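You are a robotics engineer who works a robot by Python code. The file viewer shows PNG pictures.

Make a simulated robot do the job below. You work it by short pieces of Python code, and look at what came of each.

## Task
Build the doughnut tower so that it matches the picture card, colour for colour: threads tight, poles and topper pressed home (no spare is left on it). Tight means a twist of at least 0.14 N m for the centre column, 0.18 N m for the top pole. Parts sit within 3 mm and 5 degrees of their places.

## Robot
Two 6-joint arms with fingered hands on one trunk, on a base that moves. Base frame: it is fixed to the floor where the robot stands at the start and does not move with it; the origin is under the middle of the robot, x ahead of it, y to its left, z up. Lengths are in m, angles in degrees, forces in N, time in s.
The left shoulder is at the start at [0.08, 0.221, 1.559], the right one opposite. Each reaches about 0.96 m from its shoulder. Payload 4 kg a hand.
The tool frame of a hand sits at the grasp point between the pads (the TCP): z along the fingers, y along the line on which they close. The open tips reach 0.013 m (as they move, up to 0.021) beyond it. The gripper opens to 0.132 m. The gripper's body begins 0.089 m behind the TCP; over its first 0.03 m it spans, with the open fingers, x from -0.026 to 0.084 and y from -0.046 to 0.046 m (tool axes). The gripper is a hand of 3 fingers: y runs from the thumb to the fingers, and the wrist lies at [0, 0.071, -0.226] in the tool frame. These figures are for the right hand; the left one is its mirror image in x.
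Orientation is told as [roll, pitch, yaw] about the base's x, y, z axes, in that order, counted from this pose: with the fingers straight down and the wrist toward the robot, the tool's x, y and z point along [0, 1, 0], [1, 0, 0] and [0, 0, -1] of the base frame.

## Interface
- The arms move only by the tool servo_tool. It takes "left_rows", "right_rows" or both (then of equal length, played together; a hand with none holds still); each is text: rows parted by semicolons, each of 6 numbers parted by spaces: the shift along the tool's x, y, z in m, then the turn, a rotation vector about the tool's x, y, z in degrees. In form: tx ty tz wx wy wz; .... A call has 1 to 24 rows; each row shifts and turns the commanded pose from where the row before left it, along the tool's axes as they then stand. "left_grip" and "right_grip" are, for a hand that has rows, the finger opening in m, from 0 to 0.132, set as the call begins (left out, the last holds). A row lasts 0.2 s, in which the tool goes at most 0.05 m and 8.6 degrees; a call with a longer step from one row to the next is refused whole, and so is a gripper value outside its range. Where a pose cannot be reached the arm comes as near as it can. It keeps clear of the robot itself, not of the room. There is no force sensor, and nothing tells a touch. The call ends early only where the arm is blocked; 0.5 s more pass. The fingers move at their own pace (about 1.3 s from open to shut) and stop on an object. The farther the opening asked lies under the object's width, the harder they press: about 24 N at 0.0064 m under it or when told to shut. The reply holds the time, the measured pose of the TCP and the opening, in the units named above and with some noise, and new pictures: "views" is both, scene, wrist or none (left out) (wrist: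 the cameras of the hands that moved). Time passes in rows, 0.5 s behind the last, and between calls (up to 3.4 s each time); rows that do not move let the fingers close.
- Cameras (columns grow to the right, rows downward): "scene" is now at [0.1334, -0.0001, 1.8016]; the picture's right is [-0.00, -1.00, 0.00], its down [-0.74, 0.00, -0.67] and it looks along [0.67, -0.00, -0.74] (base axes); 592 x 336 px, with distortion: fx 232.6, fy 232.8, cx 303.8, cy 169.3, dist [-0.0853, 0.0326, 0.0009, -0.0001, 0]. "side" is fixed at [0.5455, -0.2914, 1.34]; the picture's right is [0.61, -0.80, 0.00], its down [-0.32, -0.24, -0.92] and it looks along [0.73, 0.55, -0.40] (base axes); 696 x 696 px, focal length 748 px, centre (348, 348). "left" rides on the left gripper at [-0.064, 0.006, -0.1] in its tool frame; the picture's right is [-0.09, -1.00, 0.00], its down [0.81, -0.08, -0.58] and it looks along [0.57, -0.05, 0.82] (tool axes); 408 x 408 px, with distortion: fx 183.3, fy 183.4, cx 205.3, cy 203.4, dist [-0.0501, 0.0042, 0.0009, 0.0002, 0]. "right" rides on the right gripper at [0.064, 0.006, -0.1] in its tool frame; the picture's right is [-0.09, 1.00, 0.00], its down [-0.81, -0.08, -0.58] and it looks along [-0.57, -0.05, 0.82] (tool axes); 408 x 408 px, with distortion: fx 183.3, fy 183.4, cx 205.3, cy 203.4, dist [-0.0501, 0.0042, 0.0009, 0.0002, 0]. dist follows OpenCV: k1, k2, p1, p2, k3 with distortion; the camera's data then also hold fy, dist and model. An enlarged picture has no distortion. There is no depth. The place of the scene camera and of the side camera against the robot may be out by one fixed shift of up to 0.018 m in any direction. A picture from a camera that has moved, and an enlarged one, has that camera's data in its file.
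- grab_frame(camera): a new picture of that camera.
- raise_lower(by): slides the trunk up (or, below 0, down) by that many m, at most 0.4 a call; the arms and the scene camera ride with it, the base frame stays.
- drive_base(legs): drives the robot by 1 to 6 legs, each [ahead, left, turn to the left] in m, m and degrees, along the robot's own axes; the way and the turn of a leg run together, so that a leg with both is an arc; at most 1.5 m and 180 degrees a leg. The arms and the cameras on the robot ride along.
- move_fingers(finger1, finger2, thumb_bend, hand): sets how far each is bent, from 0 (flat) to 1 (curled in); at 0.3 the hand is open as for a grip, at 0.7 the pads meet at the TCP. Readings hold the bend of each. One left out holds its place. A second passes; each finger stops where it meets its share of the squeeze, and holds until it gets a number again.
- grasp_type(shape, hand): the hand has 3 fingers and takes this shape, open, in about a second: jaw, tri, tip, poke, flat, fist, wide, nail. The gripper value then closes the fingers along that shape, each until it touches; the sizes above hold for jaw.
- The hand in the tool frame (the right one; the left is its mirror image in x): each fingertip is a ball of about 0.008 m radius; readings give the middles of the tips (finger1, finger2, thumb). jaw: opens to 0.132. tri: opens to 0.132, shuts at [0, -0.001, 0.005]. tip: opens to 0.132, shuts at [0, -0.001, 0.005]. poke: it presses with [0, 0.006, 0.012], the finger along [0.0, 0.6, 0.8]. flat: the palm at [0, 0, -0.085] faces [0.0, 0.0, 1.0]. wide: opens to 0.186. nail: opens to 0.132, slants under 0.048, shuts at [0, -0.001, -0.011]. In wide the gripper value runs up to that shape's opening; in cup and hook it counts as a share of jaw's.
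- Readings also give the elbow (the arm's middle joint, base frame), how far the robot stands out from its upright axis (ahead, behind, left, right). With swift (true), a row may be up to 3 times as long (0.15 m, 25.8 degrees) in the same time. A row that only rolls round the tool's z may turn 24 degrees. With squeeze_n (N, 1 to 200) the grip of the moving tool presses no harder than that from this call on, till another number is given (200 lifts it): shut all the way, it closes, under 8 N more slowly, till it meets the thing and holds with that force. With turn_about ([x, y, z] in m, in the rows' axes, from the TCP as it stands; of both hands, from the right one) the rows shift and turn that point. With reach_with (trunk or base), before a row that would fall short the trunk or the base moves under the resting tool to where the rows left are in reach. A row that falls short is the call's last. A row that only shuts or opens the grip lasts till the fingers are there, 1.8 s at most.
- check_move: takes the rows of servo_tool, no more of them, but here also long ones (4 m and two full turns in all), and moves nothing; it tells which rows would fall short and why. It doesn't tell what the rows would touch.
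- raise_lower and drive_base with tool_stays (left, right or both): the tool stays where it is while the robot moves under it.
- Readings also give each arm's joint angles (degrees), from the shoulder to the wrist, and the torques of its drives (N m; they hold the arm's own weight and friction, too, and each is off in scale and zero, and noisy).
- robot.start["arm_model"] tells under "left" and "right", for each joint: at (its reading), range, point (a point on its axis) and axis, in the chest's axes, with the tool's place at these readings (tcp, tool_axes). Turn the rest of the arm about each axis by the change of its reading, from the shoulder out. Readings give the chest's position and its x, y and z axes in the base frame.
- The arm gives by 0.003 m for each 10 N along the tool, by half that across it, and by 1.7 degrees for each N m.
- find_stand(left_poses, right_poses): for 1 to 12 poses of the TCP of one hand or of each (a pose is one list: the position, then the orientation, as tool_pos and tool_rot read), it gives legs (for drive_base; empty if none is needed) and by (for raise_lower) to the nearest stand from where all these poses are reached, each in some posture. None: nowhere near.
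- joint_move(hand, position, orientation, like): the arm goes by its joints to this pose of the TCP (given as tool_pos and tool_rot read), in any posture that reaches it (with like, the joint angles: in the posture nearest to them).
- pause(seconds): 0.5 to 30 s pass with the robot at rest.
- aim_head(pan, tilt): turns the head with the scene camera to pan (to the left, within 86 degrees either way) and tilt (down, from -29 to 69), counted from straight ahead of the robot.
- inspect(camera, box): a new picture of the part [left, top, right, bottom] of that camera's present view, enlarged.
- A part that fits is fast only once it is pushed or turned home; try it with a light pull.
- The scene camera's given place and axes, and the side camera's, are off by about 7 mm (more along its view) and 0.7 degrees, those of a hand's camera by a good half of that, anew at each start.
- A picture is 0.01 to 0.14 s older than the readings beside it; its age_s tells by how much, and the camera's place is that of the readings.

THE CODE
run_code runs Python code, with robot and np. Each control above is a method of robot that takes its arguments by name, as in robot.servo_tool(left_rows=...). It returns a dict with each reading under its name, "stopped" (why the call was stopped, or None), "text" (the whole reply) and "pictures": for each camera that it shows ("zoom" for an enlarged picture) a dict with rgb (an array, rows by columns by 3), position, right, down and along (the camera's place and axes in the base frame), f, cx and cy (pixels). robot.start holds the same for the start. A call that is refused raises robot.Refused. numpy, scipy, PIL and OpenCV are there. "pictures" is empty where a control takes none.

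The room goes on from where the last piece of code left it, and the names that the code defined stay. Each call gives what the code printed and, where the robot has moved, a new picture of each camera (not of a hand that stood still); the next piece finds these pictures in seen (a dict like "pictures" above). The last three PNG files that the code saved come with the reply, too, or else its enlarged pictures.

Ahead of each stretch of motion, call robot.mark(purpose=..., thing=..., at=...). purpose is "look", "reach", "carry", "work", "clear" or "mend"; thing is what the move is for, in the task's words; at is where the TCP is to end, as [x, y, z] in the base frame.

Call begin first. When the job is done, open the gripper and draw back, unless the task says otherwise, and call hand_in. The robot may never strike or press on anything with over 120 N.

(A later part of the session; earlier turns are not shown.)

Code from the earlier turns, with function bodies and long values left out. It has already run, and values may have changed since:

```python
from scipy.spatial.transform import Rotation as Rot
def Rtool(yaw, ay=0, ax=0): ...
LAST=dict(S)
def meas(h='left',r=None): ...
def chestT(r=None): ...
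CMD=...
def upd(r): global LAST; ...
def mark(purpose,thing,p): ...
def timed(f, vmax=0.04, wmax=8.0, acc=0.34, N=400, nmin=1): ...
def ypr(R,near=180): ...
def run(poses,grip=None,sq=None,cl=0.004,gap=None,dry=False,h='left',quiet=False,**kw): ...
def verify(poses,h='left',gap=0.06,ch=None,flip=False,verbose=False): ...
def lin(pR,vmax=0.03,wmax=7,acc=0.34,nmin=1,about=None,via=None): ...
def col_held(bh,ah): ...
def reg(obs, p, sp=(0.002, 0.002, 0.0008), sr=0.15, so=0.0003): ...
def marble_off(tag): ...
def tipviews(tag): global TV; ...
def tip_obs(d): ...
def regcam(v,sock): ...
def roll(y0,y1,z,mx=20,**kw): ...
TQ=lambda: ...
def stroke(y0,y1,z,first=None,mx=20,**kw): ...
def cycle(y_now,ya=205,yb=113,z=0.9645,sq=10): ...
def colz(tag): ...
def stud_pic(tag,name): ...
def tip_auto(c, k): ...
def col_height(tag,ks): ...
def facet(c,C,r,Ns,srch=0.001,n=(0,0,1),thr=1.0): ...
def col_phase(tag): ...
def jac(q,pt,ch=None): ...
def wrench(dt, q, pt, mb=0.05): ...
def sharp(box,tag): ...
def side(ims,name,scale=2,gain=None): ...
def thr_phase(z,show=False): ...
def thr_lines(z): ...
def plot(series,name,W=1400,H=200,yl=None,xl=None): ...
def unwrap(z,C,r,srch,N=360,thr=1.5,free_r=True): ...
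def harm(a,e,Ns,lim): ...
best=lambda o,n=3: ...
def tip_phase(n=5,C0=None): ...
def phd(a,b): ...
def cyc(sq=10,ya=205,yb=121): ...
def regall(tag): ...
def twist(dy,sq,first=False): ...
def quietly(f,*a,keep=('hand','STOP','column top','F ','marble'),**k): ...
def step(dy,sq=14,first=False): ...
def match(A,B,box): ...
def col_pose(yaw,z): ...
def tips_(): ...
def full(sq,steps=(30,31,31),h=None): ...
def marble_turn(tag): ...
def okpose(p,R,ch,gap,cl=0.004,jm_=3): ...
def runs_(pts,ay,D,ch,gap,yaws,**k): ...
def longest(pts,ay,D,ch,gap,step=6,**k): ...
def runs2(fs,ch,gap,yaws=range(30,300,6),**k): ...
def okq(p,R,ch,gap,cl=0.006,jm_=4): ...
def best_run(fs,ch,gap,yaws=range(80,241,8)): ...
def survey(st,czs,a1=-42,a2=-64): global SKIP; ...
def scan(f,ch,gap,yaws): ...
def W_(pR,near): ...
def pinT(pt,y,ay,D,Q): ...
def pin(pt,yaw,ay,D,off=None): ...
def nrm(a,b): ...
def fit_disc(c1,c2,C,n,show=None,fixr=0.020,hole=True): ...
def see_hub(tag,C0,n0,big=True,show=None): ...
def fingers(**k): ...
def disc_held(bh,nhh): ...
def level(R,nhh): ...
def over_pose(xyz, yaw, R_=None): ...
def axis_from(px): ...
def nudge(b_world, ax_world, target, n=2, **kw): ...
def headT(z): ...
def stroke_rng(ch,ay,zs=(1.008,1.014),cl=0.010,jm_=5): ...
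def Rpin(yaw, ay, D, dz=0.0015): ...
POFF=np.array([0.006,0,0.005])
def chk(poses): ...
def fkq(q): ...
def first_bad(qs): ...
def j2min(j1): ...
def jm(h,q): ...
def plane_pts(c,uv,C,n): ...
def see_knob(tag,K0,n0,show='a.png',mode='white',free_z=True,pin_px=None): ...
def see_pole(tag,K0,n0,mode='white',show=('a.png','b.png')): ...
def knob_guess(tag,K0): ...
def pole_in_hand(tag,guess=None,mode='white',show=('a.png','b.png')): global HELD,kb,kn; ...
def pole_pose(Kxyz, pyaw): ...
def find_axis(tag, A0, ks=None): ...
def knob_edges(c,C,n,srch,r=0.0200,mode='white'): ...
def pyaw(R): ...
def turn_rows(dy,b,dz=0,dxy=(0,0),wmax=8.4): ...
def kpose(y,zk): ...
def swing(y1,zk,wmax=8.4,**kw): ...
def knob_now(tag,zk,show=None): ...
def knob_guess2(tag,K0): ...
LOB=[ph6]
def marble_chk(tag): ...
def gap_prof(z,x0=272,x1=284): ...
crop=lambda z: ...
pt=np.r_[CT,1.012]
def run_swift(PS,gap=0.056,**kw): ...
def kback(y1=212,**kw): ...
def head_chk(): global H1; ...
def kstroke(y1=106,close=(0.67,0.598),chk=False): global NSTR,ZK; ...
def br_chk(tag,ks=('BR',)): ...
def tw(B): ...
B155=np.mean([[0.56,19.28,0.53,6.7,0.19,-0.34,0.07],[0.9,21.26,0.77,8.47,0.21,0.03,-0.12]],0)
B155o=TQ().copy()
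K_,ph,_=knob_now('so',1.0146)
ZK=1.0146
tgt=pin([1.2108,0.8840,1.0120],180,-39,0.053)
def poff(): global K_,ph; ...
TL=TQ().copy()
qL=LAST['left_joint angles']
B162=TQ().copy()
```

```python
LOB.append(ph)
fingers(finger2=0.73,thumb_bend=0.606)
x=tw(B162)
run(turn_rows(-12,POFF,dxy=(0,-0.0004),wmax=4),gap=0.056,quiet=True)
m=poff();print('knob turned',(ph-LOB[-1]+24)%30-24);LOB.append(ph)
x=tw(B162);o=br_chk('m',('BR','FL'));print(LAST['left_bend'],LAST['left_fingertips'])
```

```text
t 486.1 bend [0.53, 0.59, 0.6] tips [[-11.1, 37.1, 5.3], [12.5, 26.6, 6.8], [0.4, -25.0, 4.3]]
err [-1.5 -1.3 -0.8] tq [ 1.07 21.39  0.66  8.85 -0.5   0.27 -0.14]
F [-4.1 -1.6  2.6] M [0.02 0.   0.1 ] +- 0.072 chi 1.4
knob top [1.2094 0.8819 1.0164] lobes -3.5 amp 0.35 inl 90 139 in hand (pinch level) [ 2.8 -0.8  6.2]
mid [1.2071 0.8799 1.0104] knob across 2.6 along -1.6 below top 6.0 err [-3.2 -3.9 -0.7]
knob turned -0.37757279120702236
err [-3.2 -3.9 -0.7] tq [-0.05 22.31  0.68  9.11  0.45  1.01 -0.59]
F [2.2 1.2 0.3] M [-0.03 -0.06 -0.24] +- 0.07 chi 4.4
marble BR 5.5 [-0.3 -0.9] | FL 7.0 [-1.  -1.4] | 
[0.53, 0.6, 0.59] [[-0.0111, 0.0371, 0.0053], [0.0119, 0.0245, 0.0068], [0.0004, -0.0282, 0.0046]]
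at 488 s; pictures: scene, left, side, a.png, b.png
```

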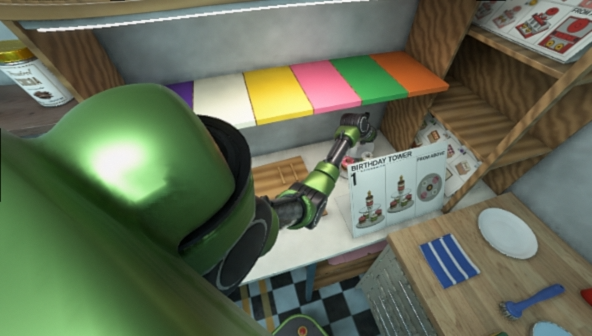

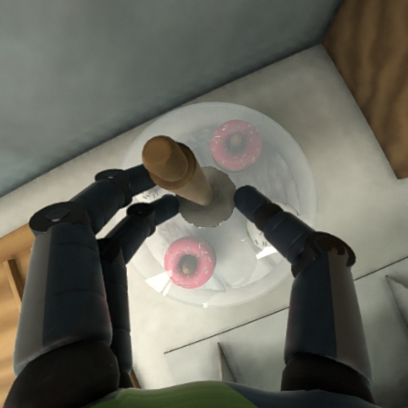

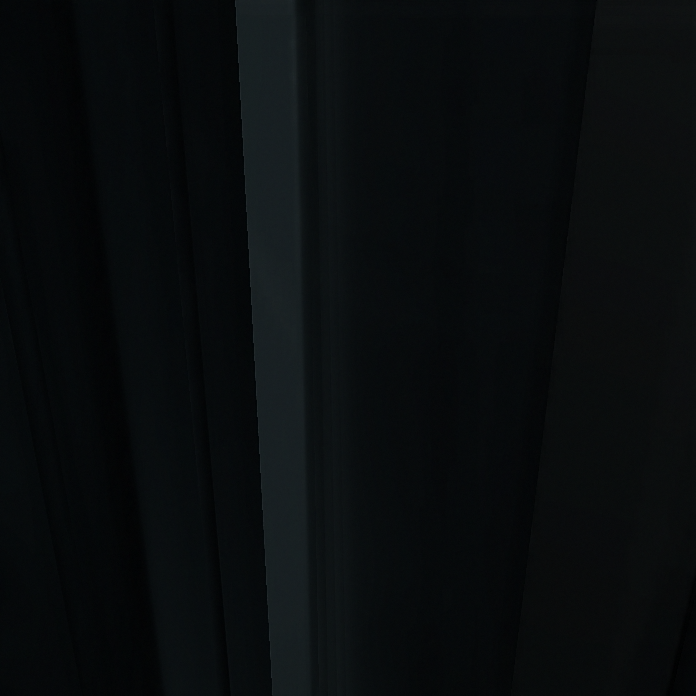

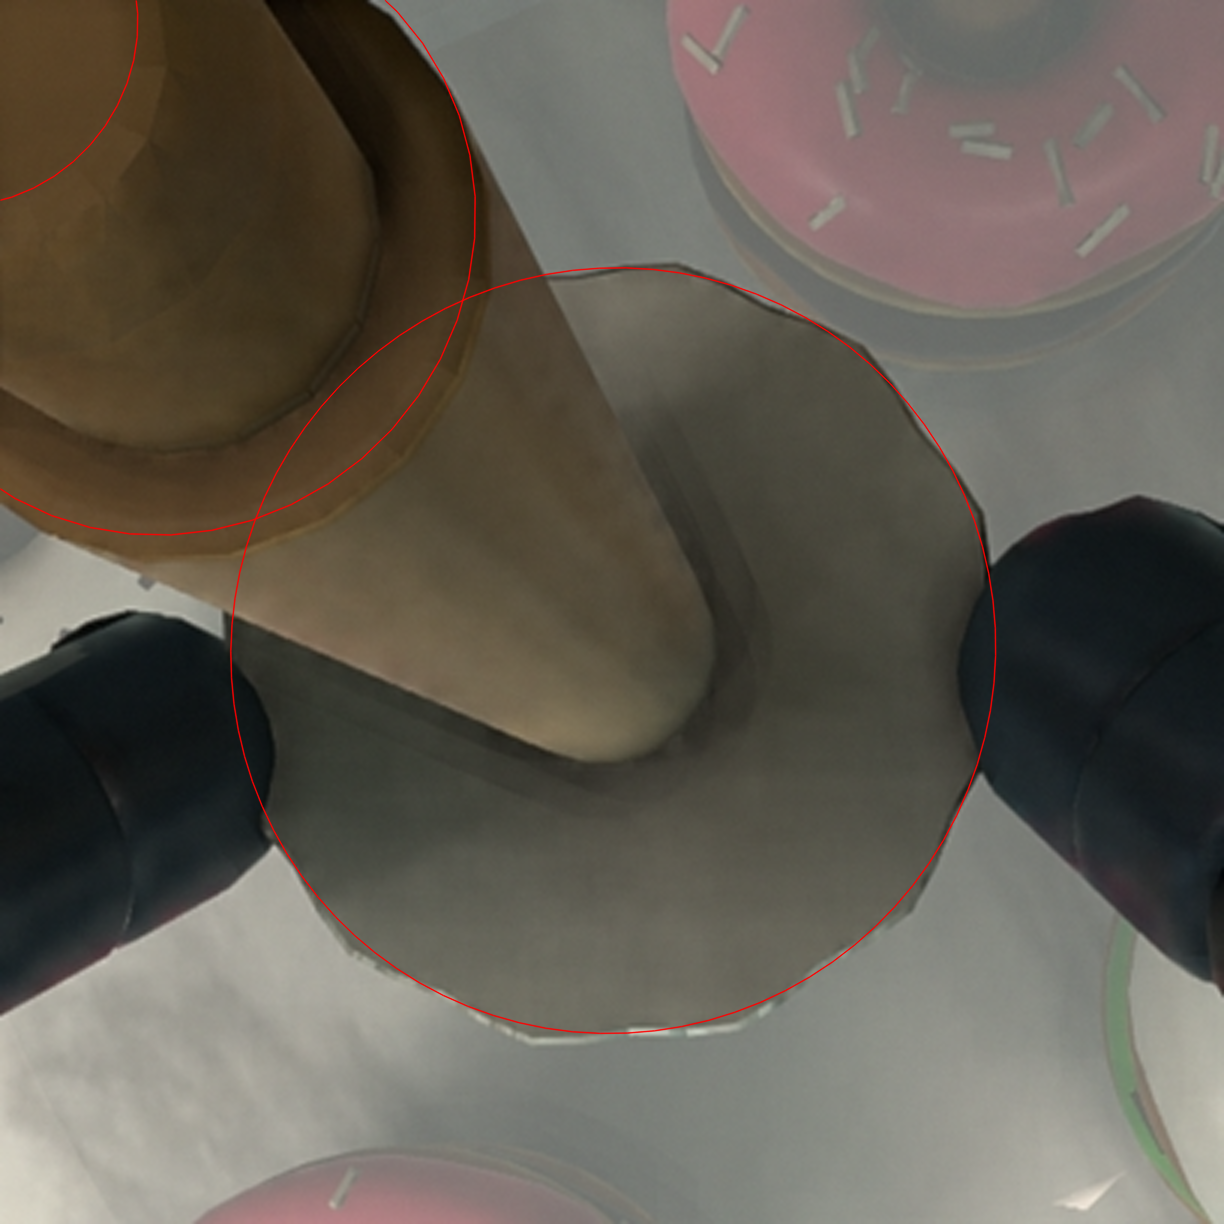

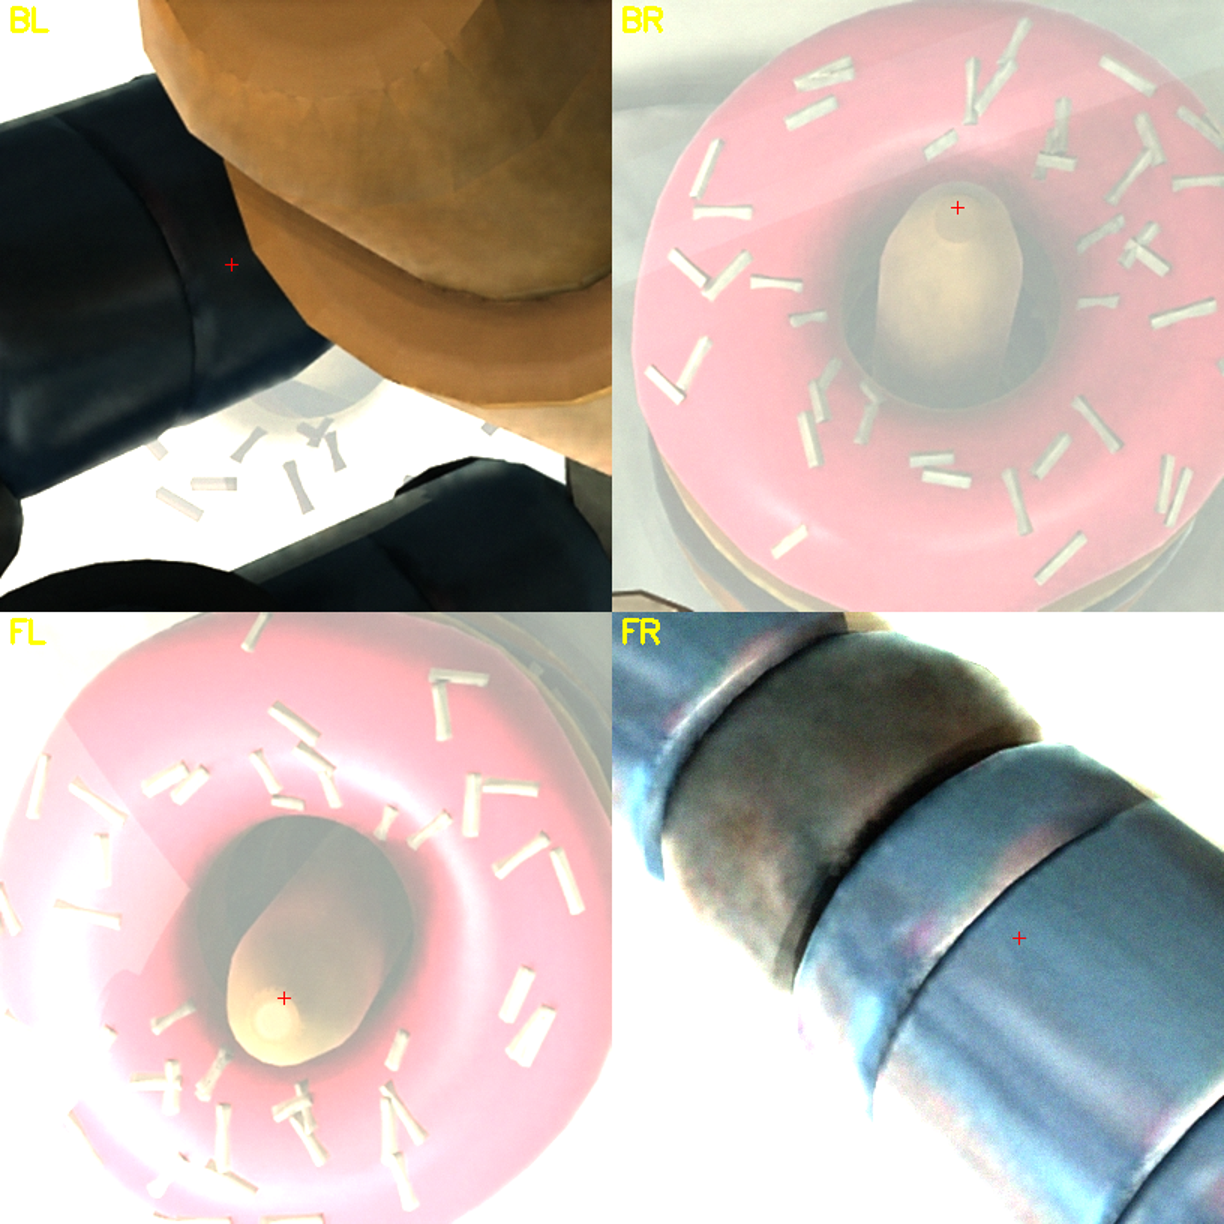

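```python
TLs=[TQ().copy()];PLs=[meas()]
for i in range(3):
    upd(robot.pause(seconds=0.5));TLs.append(TQ().copy());PLs.append(meas())
print(np.array(TLs));qL=LAST['left_joint angles']
print([((p-CMD['left'][0])*1000).round(1).tolist() for p,R in PLs]);print([np.degrees(Rot.from_matrix(R@CMD['left'][1].T).as_rotvec()).round(2).tolist() for p,R in PLs])
print(LAST['left_bend'],LAST['left_fingertips'])
for mb in(0.05,0.15,1): wrench(np.mean(TLs,0)-B162,qL,pt,mb)
```

```text
[[-0.05 22.31  0.68  9.11  0.45  1.01 -0.59]
 [ 0.12 22.9   0.74  8.92 -0.18  1.14 -0.46]
 [ 0.19 23.02  0.39  8.75 -0.12  1.07 -0.51]
 [ 0.66 22.82  0.58  8.97 -0.1   0.98 -0.48]]
[[-3.2, -3.9, -0.7], [-2.9, -4.0, -1.0], [-2.7, -4.1, -1.1], [-2.7, -4.0, -1.1]]
[[0.05, 0.31, 0.28], [0.01, 0.22, 0.18], [0.05, 0.31, 0.18], [0.05, 0.31, 0.18]]
[0.53, 0.6, 0.59] [[-0.0111, 0.0371, 0.0053], [0.0119, 0.0245, 0.0068], [-0.0004, -0.0269, 0.0037]]
F [1.2 1.6 0.5] M [-0.   -0.02 -0.09] +- 0.07 chi 1.4
F [0.9 1.5 0.6] M [ 0.   -0.09 -0.12] +- 0.099 chi 1.2
F [-0.3  0.6  0.7] M [ 0.17 -0.34 -0.17] +- 0.122 chi 0.4
at 489 s; pictures: scene, side
```

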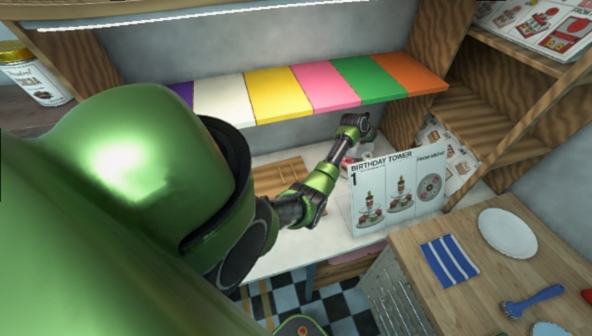

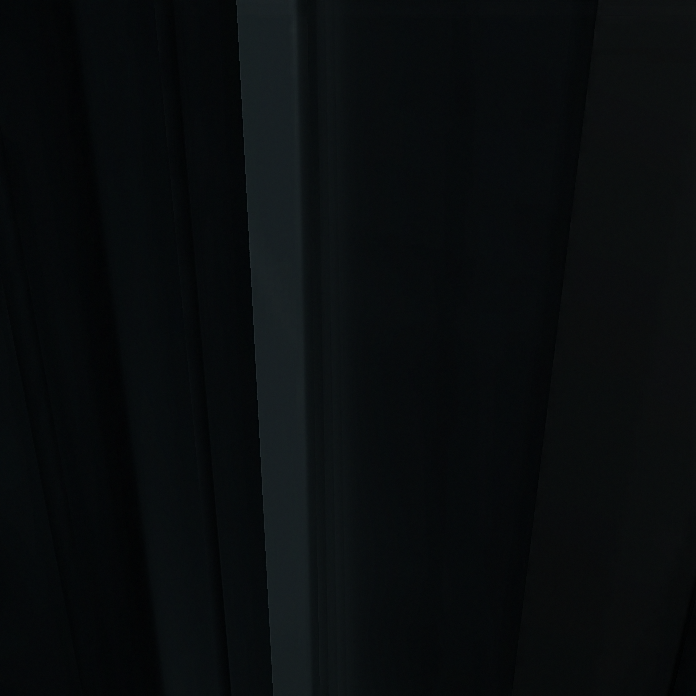

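```python
M3=np.array([0,0,0.005])
def g3(y,ay,pt_=(1.2105,0.8835,1.0125)):
    R=Rtool(y,ay);return np.array(pt_)-R@M3,R
print(ypr(CMD['left'][1],180))
for ay in(-20,-23,-26):
    print(ay,scan(lambda y:g3(y,ay),chestT(),0.07,range(120,215,10)))
```

```text
[145.8409 -37.5207 -11.6296]
-20 120:-15 fore1-shelf j9 q7=55 | 130:-4 wrist-shelf j23 q7=68 | 140:-4 wrist-shelf j31 q7=79 | 150:-4 wrist-shelf j36 q7=90 | 160:-3 wrist-shelf j40 q7=101 | 170:-1 wrist-shelf j41 q7=113 | 180:0 wrist-shelf j41 q7=125 | 190:4 wrist-shelf j32 q7=139 | 200:7 wrist-shelf j18 q7=153 | 210:2 wrist-shelf j3 q7=168
-23 120:0 wrist-shelf j18 q7=56 | 130:0 wrist-shelf j29 q7=68 | 140:0 wrist-shelf j36 q7=78 | 150:0 wrist-shelf j40 q7=89 | 160:1 wrist-shelf j43 q7=100 | 170:3 wrist-shelf j44 q7=112 | 180:6 wrist-shelf j44 q7=125 | 190:11 wrist-shelf j32 q7=139 | 200:9 wrist-shelf j17 q7=154 | 210:5 wrist-shelf j2 q7=169
-26 120:4 wrist-shelf j24 q7=56 | 130:4 wrist-shelf j34 q7=67 | 140:5 wrist-shelf j40 q7=77 | 150:5 wrist-shelf j44 q7=88 | 160:6 wrist-shelf j46 q7=99 | 170:9 wrist-shelf j47 q7=112 | 180:12 wrist-shelf j46 q7=125 | 190:12 fing-disc j31 q7=140 | 200:12 fing-disc j16 q7=155 | 210:9 wrist-shelf j1 q7=170
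at 489 s; pictures: none, as the robot has not moved
```

```python
fingers(finger1=0.535,finger2=0.535,thumb_bend=0.535);print(TQ())
tgt=g3(196,-24,(1.2117,0.8840,1.0136))
PS=lin(tgt,0.04,8.4,0.45,about=np.array([0.003,0,0.005]))
print(len(PS),verify(PS,gap=0.07))
for p,R in PS: print(((R.T@(np.array([1.2110,0.8835,1.1035])-p))*1000).round(0),end=' ')
run(PS,gap=0.07,quiet=True)
def poff3():
    global K_,ph
    K_,ph,_=knob_now('so',1.0155,show='a.png');p,R=meas();m=p+R@M3;y=np.radians(ypr(R,180)[0]);d=np.array([np.cos(y),np.sin(y),0]);n_=np.array([d[1],-d[0],0])
    print('mid',m.round(4),'knob across',((K_-m)@n_*1000).round(1),'along',((K_-m)@d*1000).round(1),'below top',((K_-m)[2]*1000).round(1),'err',((p-CMD['left'][0])*1000).round(1));return m
m=poff3();print(TQ());o=br_chk('m',('BR','FL','FR'))
```

```text
t 490.3 bend [0.53, 0.53, 0.53] tips [[-12.8, 36.4, 4.3], [12.2, 36.2, 5.1], [0.6, -36.7, 3.8]]
[ 0.09 21.9   0.72  8.01  0.02  0.56 -0.21]
7 ((0.0119, 'wrist-shelf', 7), 23.3, 'maxdq', 10.7)
[-50.  13. -67.] [-48.  10. -68.] [-46.   7. -71.] [-43.   5. -73.] [-41.   3. -75.] [-38.   1. -76.] [-36.   1. -77.] knob top [1.21   0.8843 1.0153] lobes -2.8 amp 0.36 inl 110 182 in hand (pinch level) [-0.7 -0.2  5.9]
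mid [1.21   0.8833 1.0117] knob across 1.0 along -0.2 below top 3.6 err [-1.7 -0.7 -1.9]
[ 0.29 23.4   0.56  8.7  -0.17  0.49 -0.24]
marble BR 5.7 [0.2 1.1] | FL 5.5 [-0.3 -3.1] | FR 6.9 [-2.6 -0.1] |
at 492 s; pictures: scene, left, side, a.png, b.png
```

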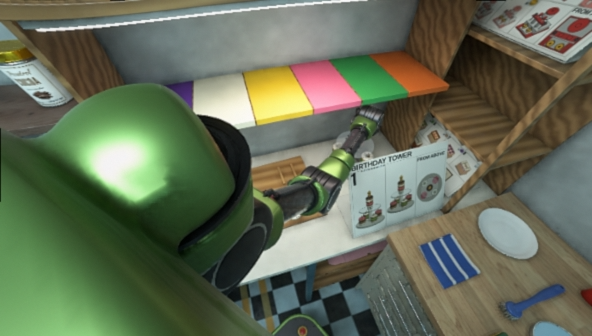

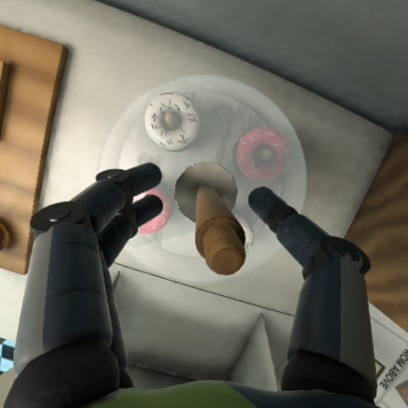

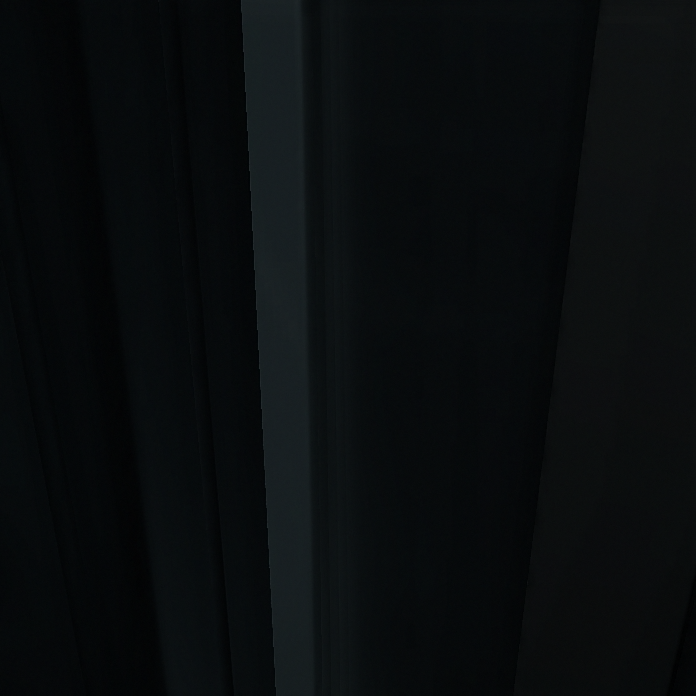

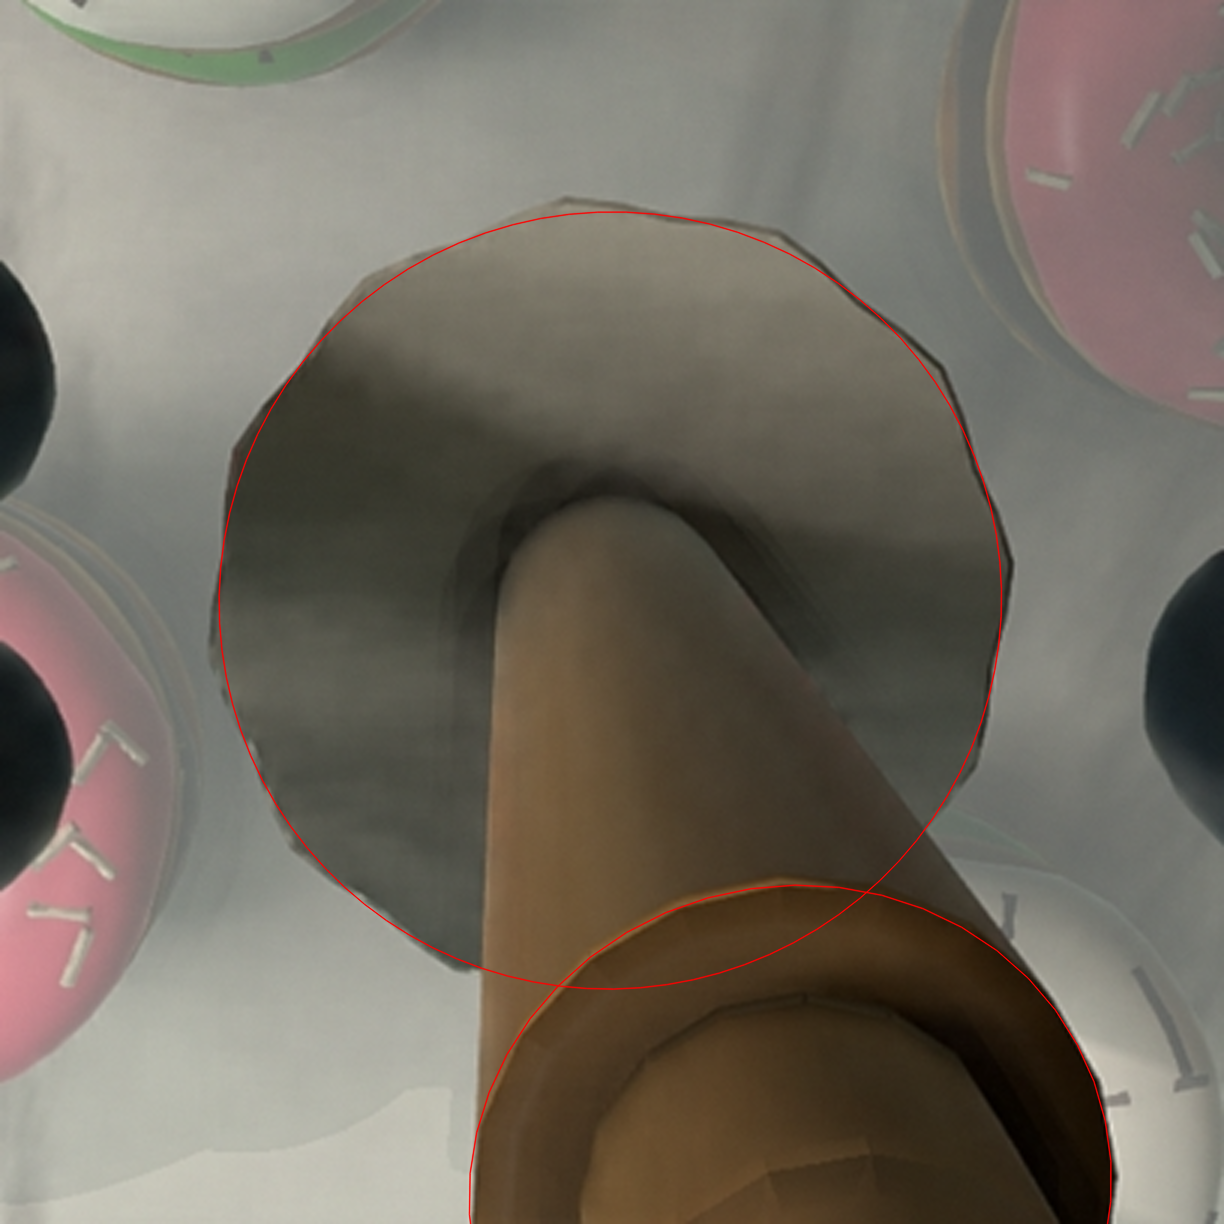

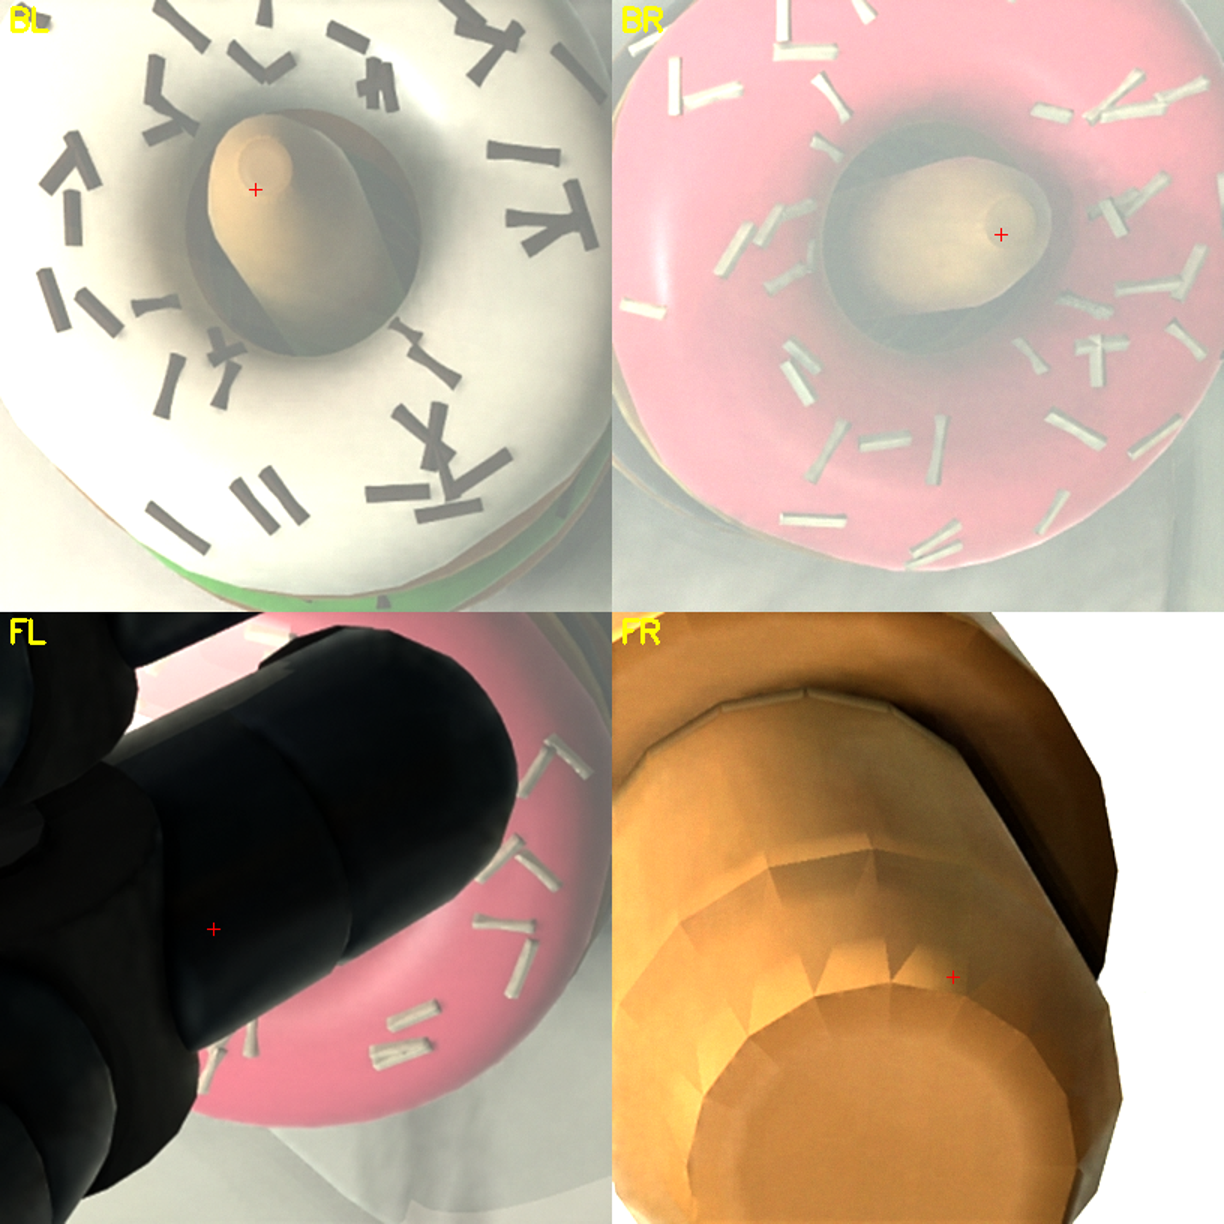

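```python
LOB.append(ph);B196=TQ().copy()
fingers(finger1=0.70,finger2=0.70,thumb_bend=0.62)
x=tw(B196)
run(turn_rows(-10,M3,dxy=(0,0.0003),wmax=3.5),gap=0.056,quiet=True)
m=poff3();print('knob turned',(ph-LOB[-1]+24)%30-24);LOB.append(ph)
x=tw(B196);wrench(TQ()-B196,LAST['left_joint angles'],pt,0.3);o=br_chk('m',('BR','BL'));print(LAST['left_bend'],LAST['left_fingertips'])
```

```text
t 493.5 bend [0.59, 0.58, 0.61] tips [[-12.2, 25.5, 8.6], [12.9, 26.3, 9.7], [-0.2, -24.4, 5.1]]
err [-0.3  0.5 -1.8] tq [ 0.76 21.03  1.    7.02 -0.58 -0.38 -0.07]
F [-3.2 -1.3 -1.5] M [0.04 0.04 0.15] +- 0.071 chi 3.4
knob top [1.2098 0.8806 1.0135] lobes 11.7 amp 0.34 inl 42 99 in hand (pinch level) [ 3.5  0.4 12.2]
mid [1.2102 0.8809 1.0172] knob across -0.3 along 0.4 below top -3.8 err [-1.6 -3.4  3.6]
knob turned -15.414285555048743
err [-1.6 -3.4  3.6] tq [ 3.22 17.78  0.57  4.9  -0.64 -0.45 -0.24]
F [-2.7  2.7 -8. ] M [-0.02 -0.01 -0.11] +- 0.069 chi 1.6
F [-2.5  3.4 -8. ] M [-0.2  -0.01 -0.19] +- 0.117 chi 0.9
marble BR 5.1 [-1.7 -0.2] | BL 7.3 [-2.3  0.8] | 
[0.61, 0.58, 0.63] [[-0.0123, 0.0227, 0.008], [0.0129, 0.0263, 0.0097], [0.0002, -0.0173, 0.002]]
at 495 s; pictures: scene, left, side, a.png, b.png
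```

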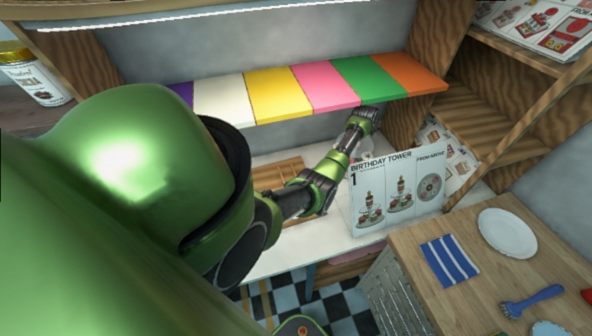

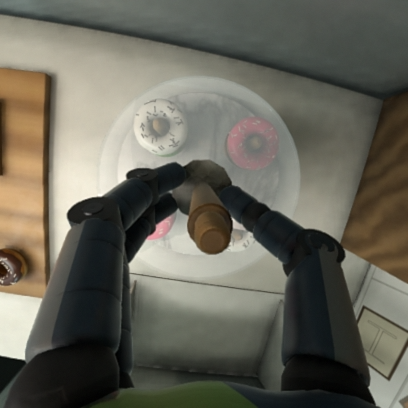

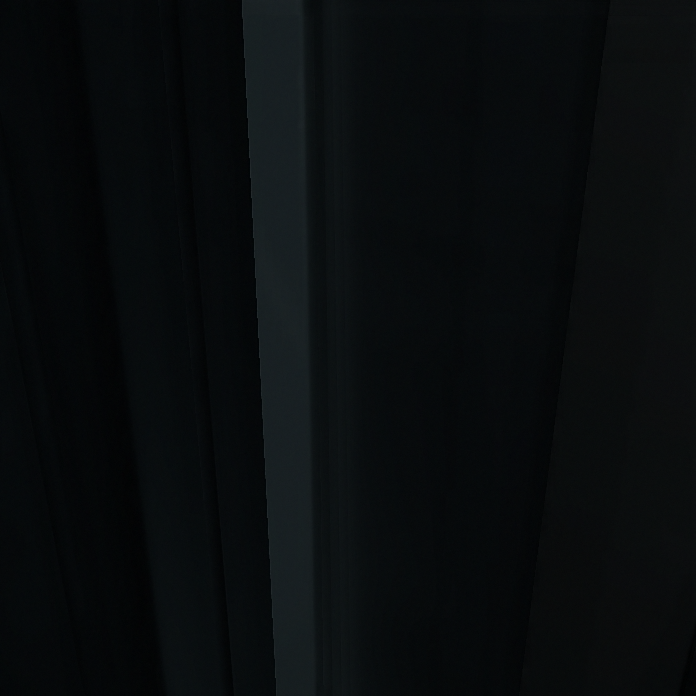

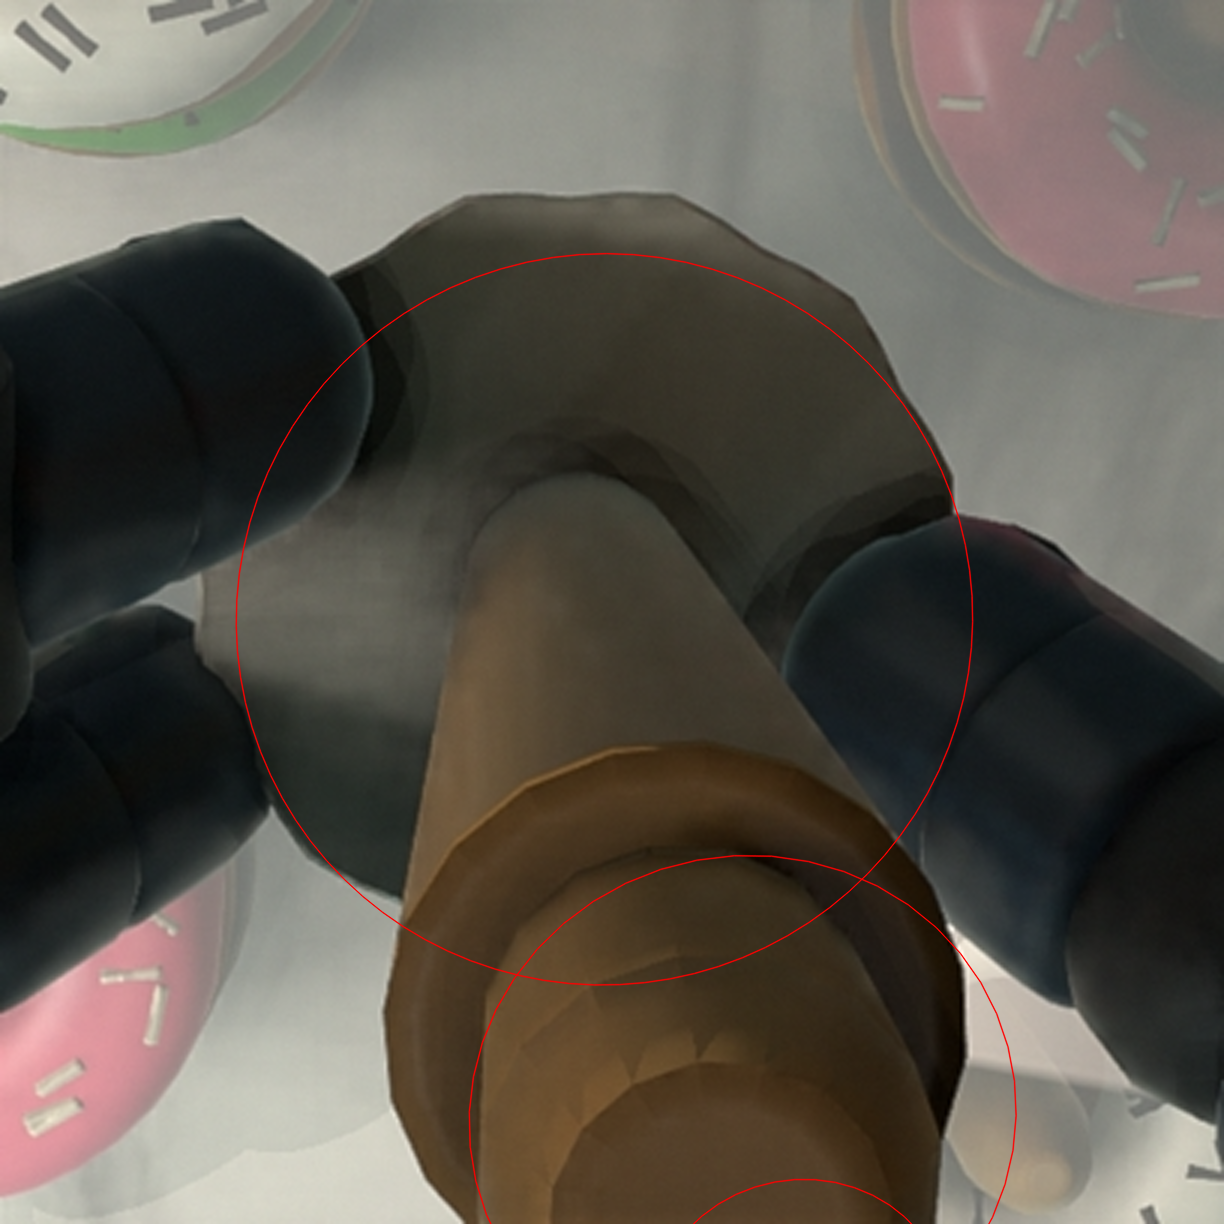

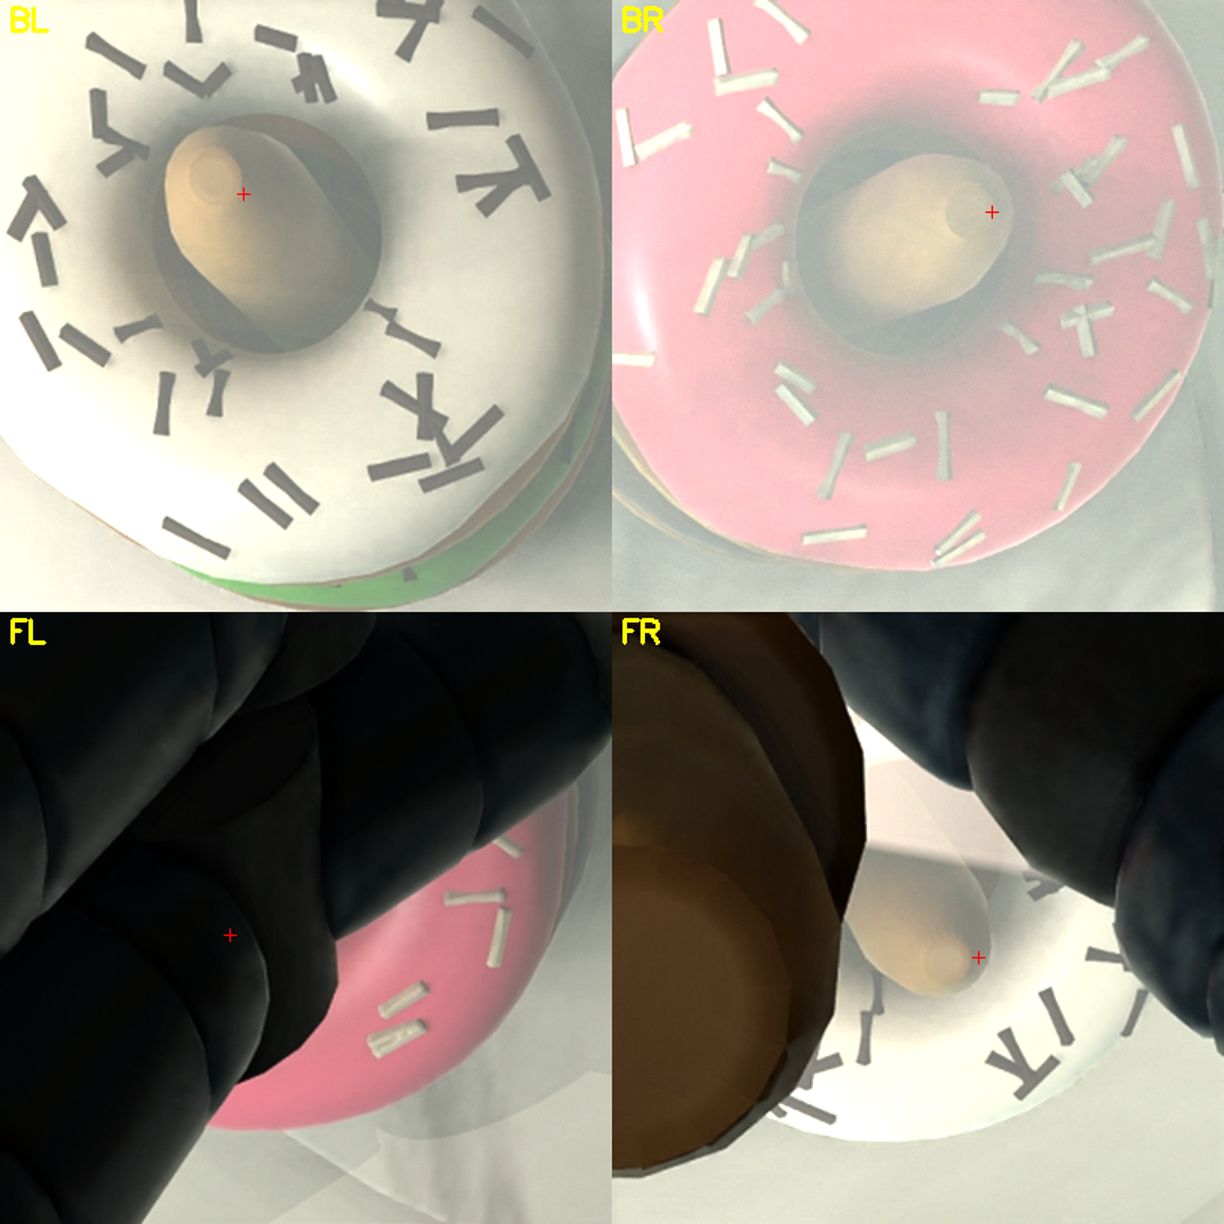

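```python
mark('mend','top pole',[1.2115,0.8845,1.014])
fingers(finger1=0.535,finger2=0.535,thumb_bend=0.535);B186=TQ().copy();print(B186)
m=poff3();print('lobes now',ph,'before',LOB[-2])
tgt=g3(196,-24,(1.2117,0.8848,1.0102))
run(lin(tgt,0.04,8.4,0.6,about=M3),gap=0.07,quiet=True)
m=poff3();print(TQ());o=br_chk('m',('BR','BL'))
```

```text
t 496.3 bend [0.53, 0.53, 0.53] tips [[-11.9, 36.2, 6.0], [12.4, 35.6, 6.1], [-0.1, -37.8, 4.3]]
[ 0.1  23.2   0.44  8.56 -0.09  0.47 -0.22]
knob top [1.2107 0.884  1.0149] lobes -3.2 amp 0.32 inl 151 182 in hand (pinch level) [-0.5  0.1  5.2]
mid [1.2109 0.8835 1.0107] knob across 0.6 along 0.1 below top 4.2 err [-0.8 -0.8 -2.9]
lobes now -3.2193627304364454 before -2.843072099665117
knob top [1.2097 0.8832 1.0164] lobes -3.7 amp 0.32 inl 114 185 in hand (pinch level) [-0.5  0.4  3. ]
mid [1.21   0.8836 1.0102] knob across -0.3 along 0.4 below top 6.2 err [-1.7 -1.2  0. ]
[ 0.5  22.84  0.67  8.71 -0.27  0.51 -0.28]
marble BR 5.9 [0.2 0. ] | BL 7.3 [-0.5  0.8] |
at 497 s; pictures: scene, left, side, a.png, b.png
```

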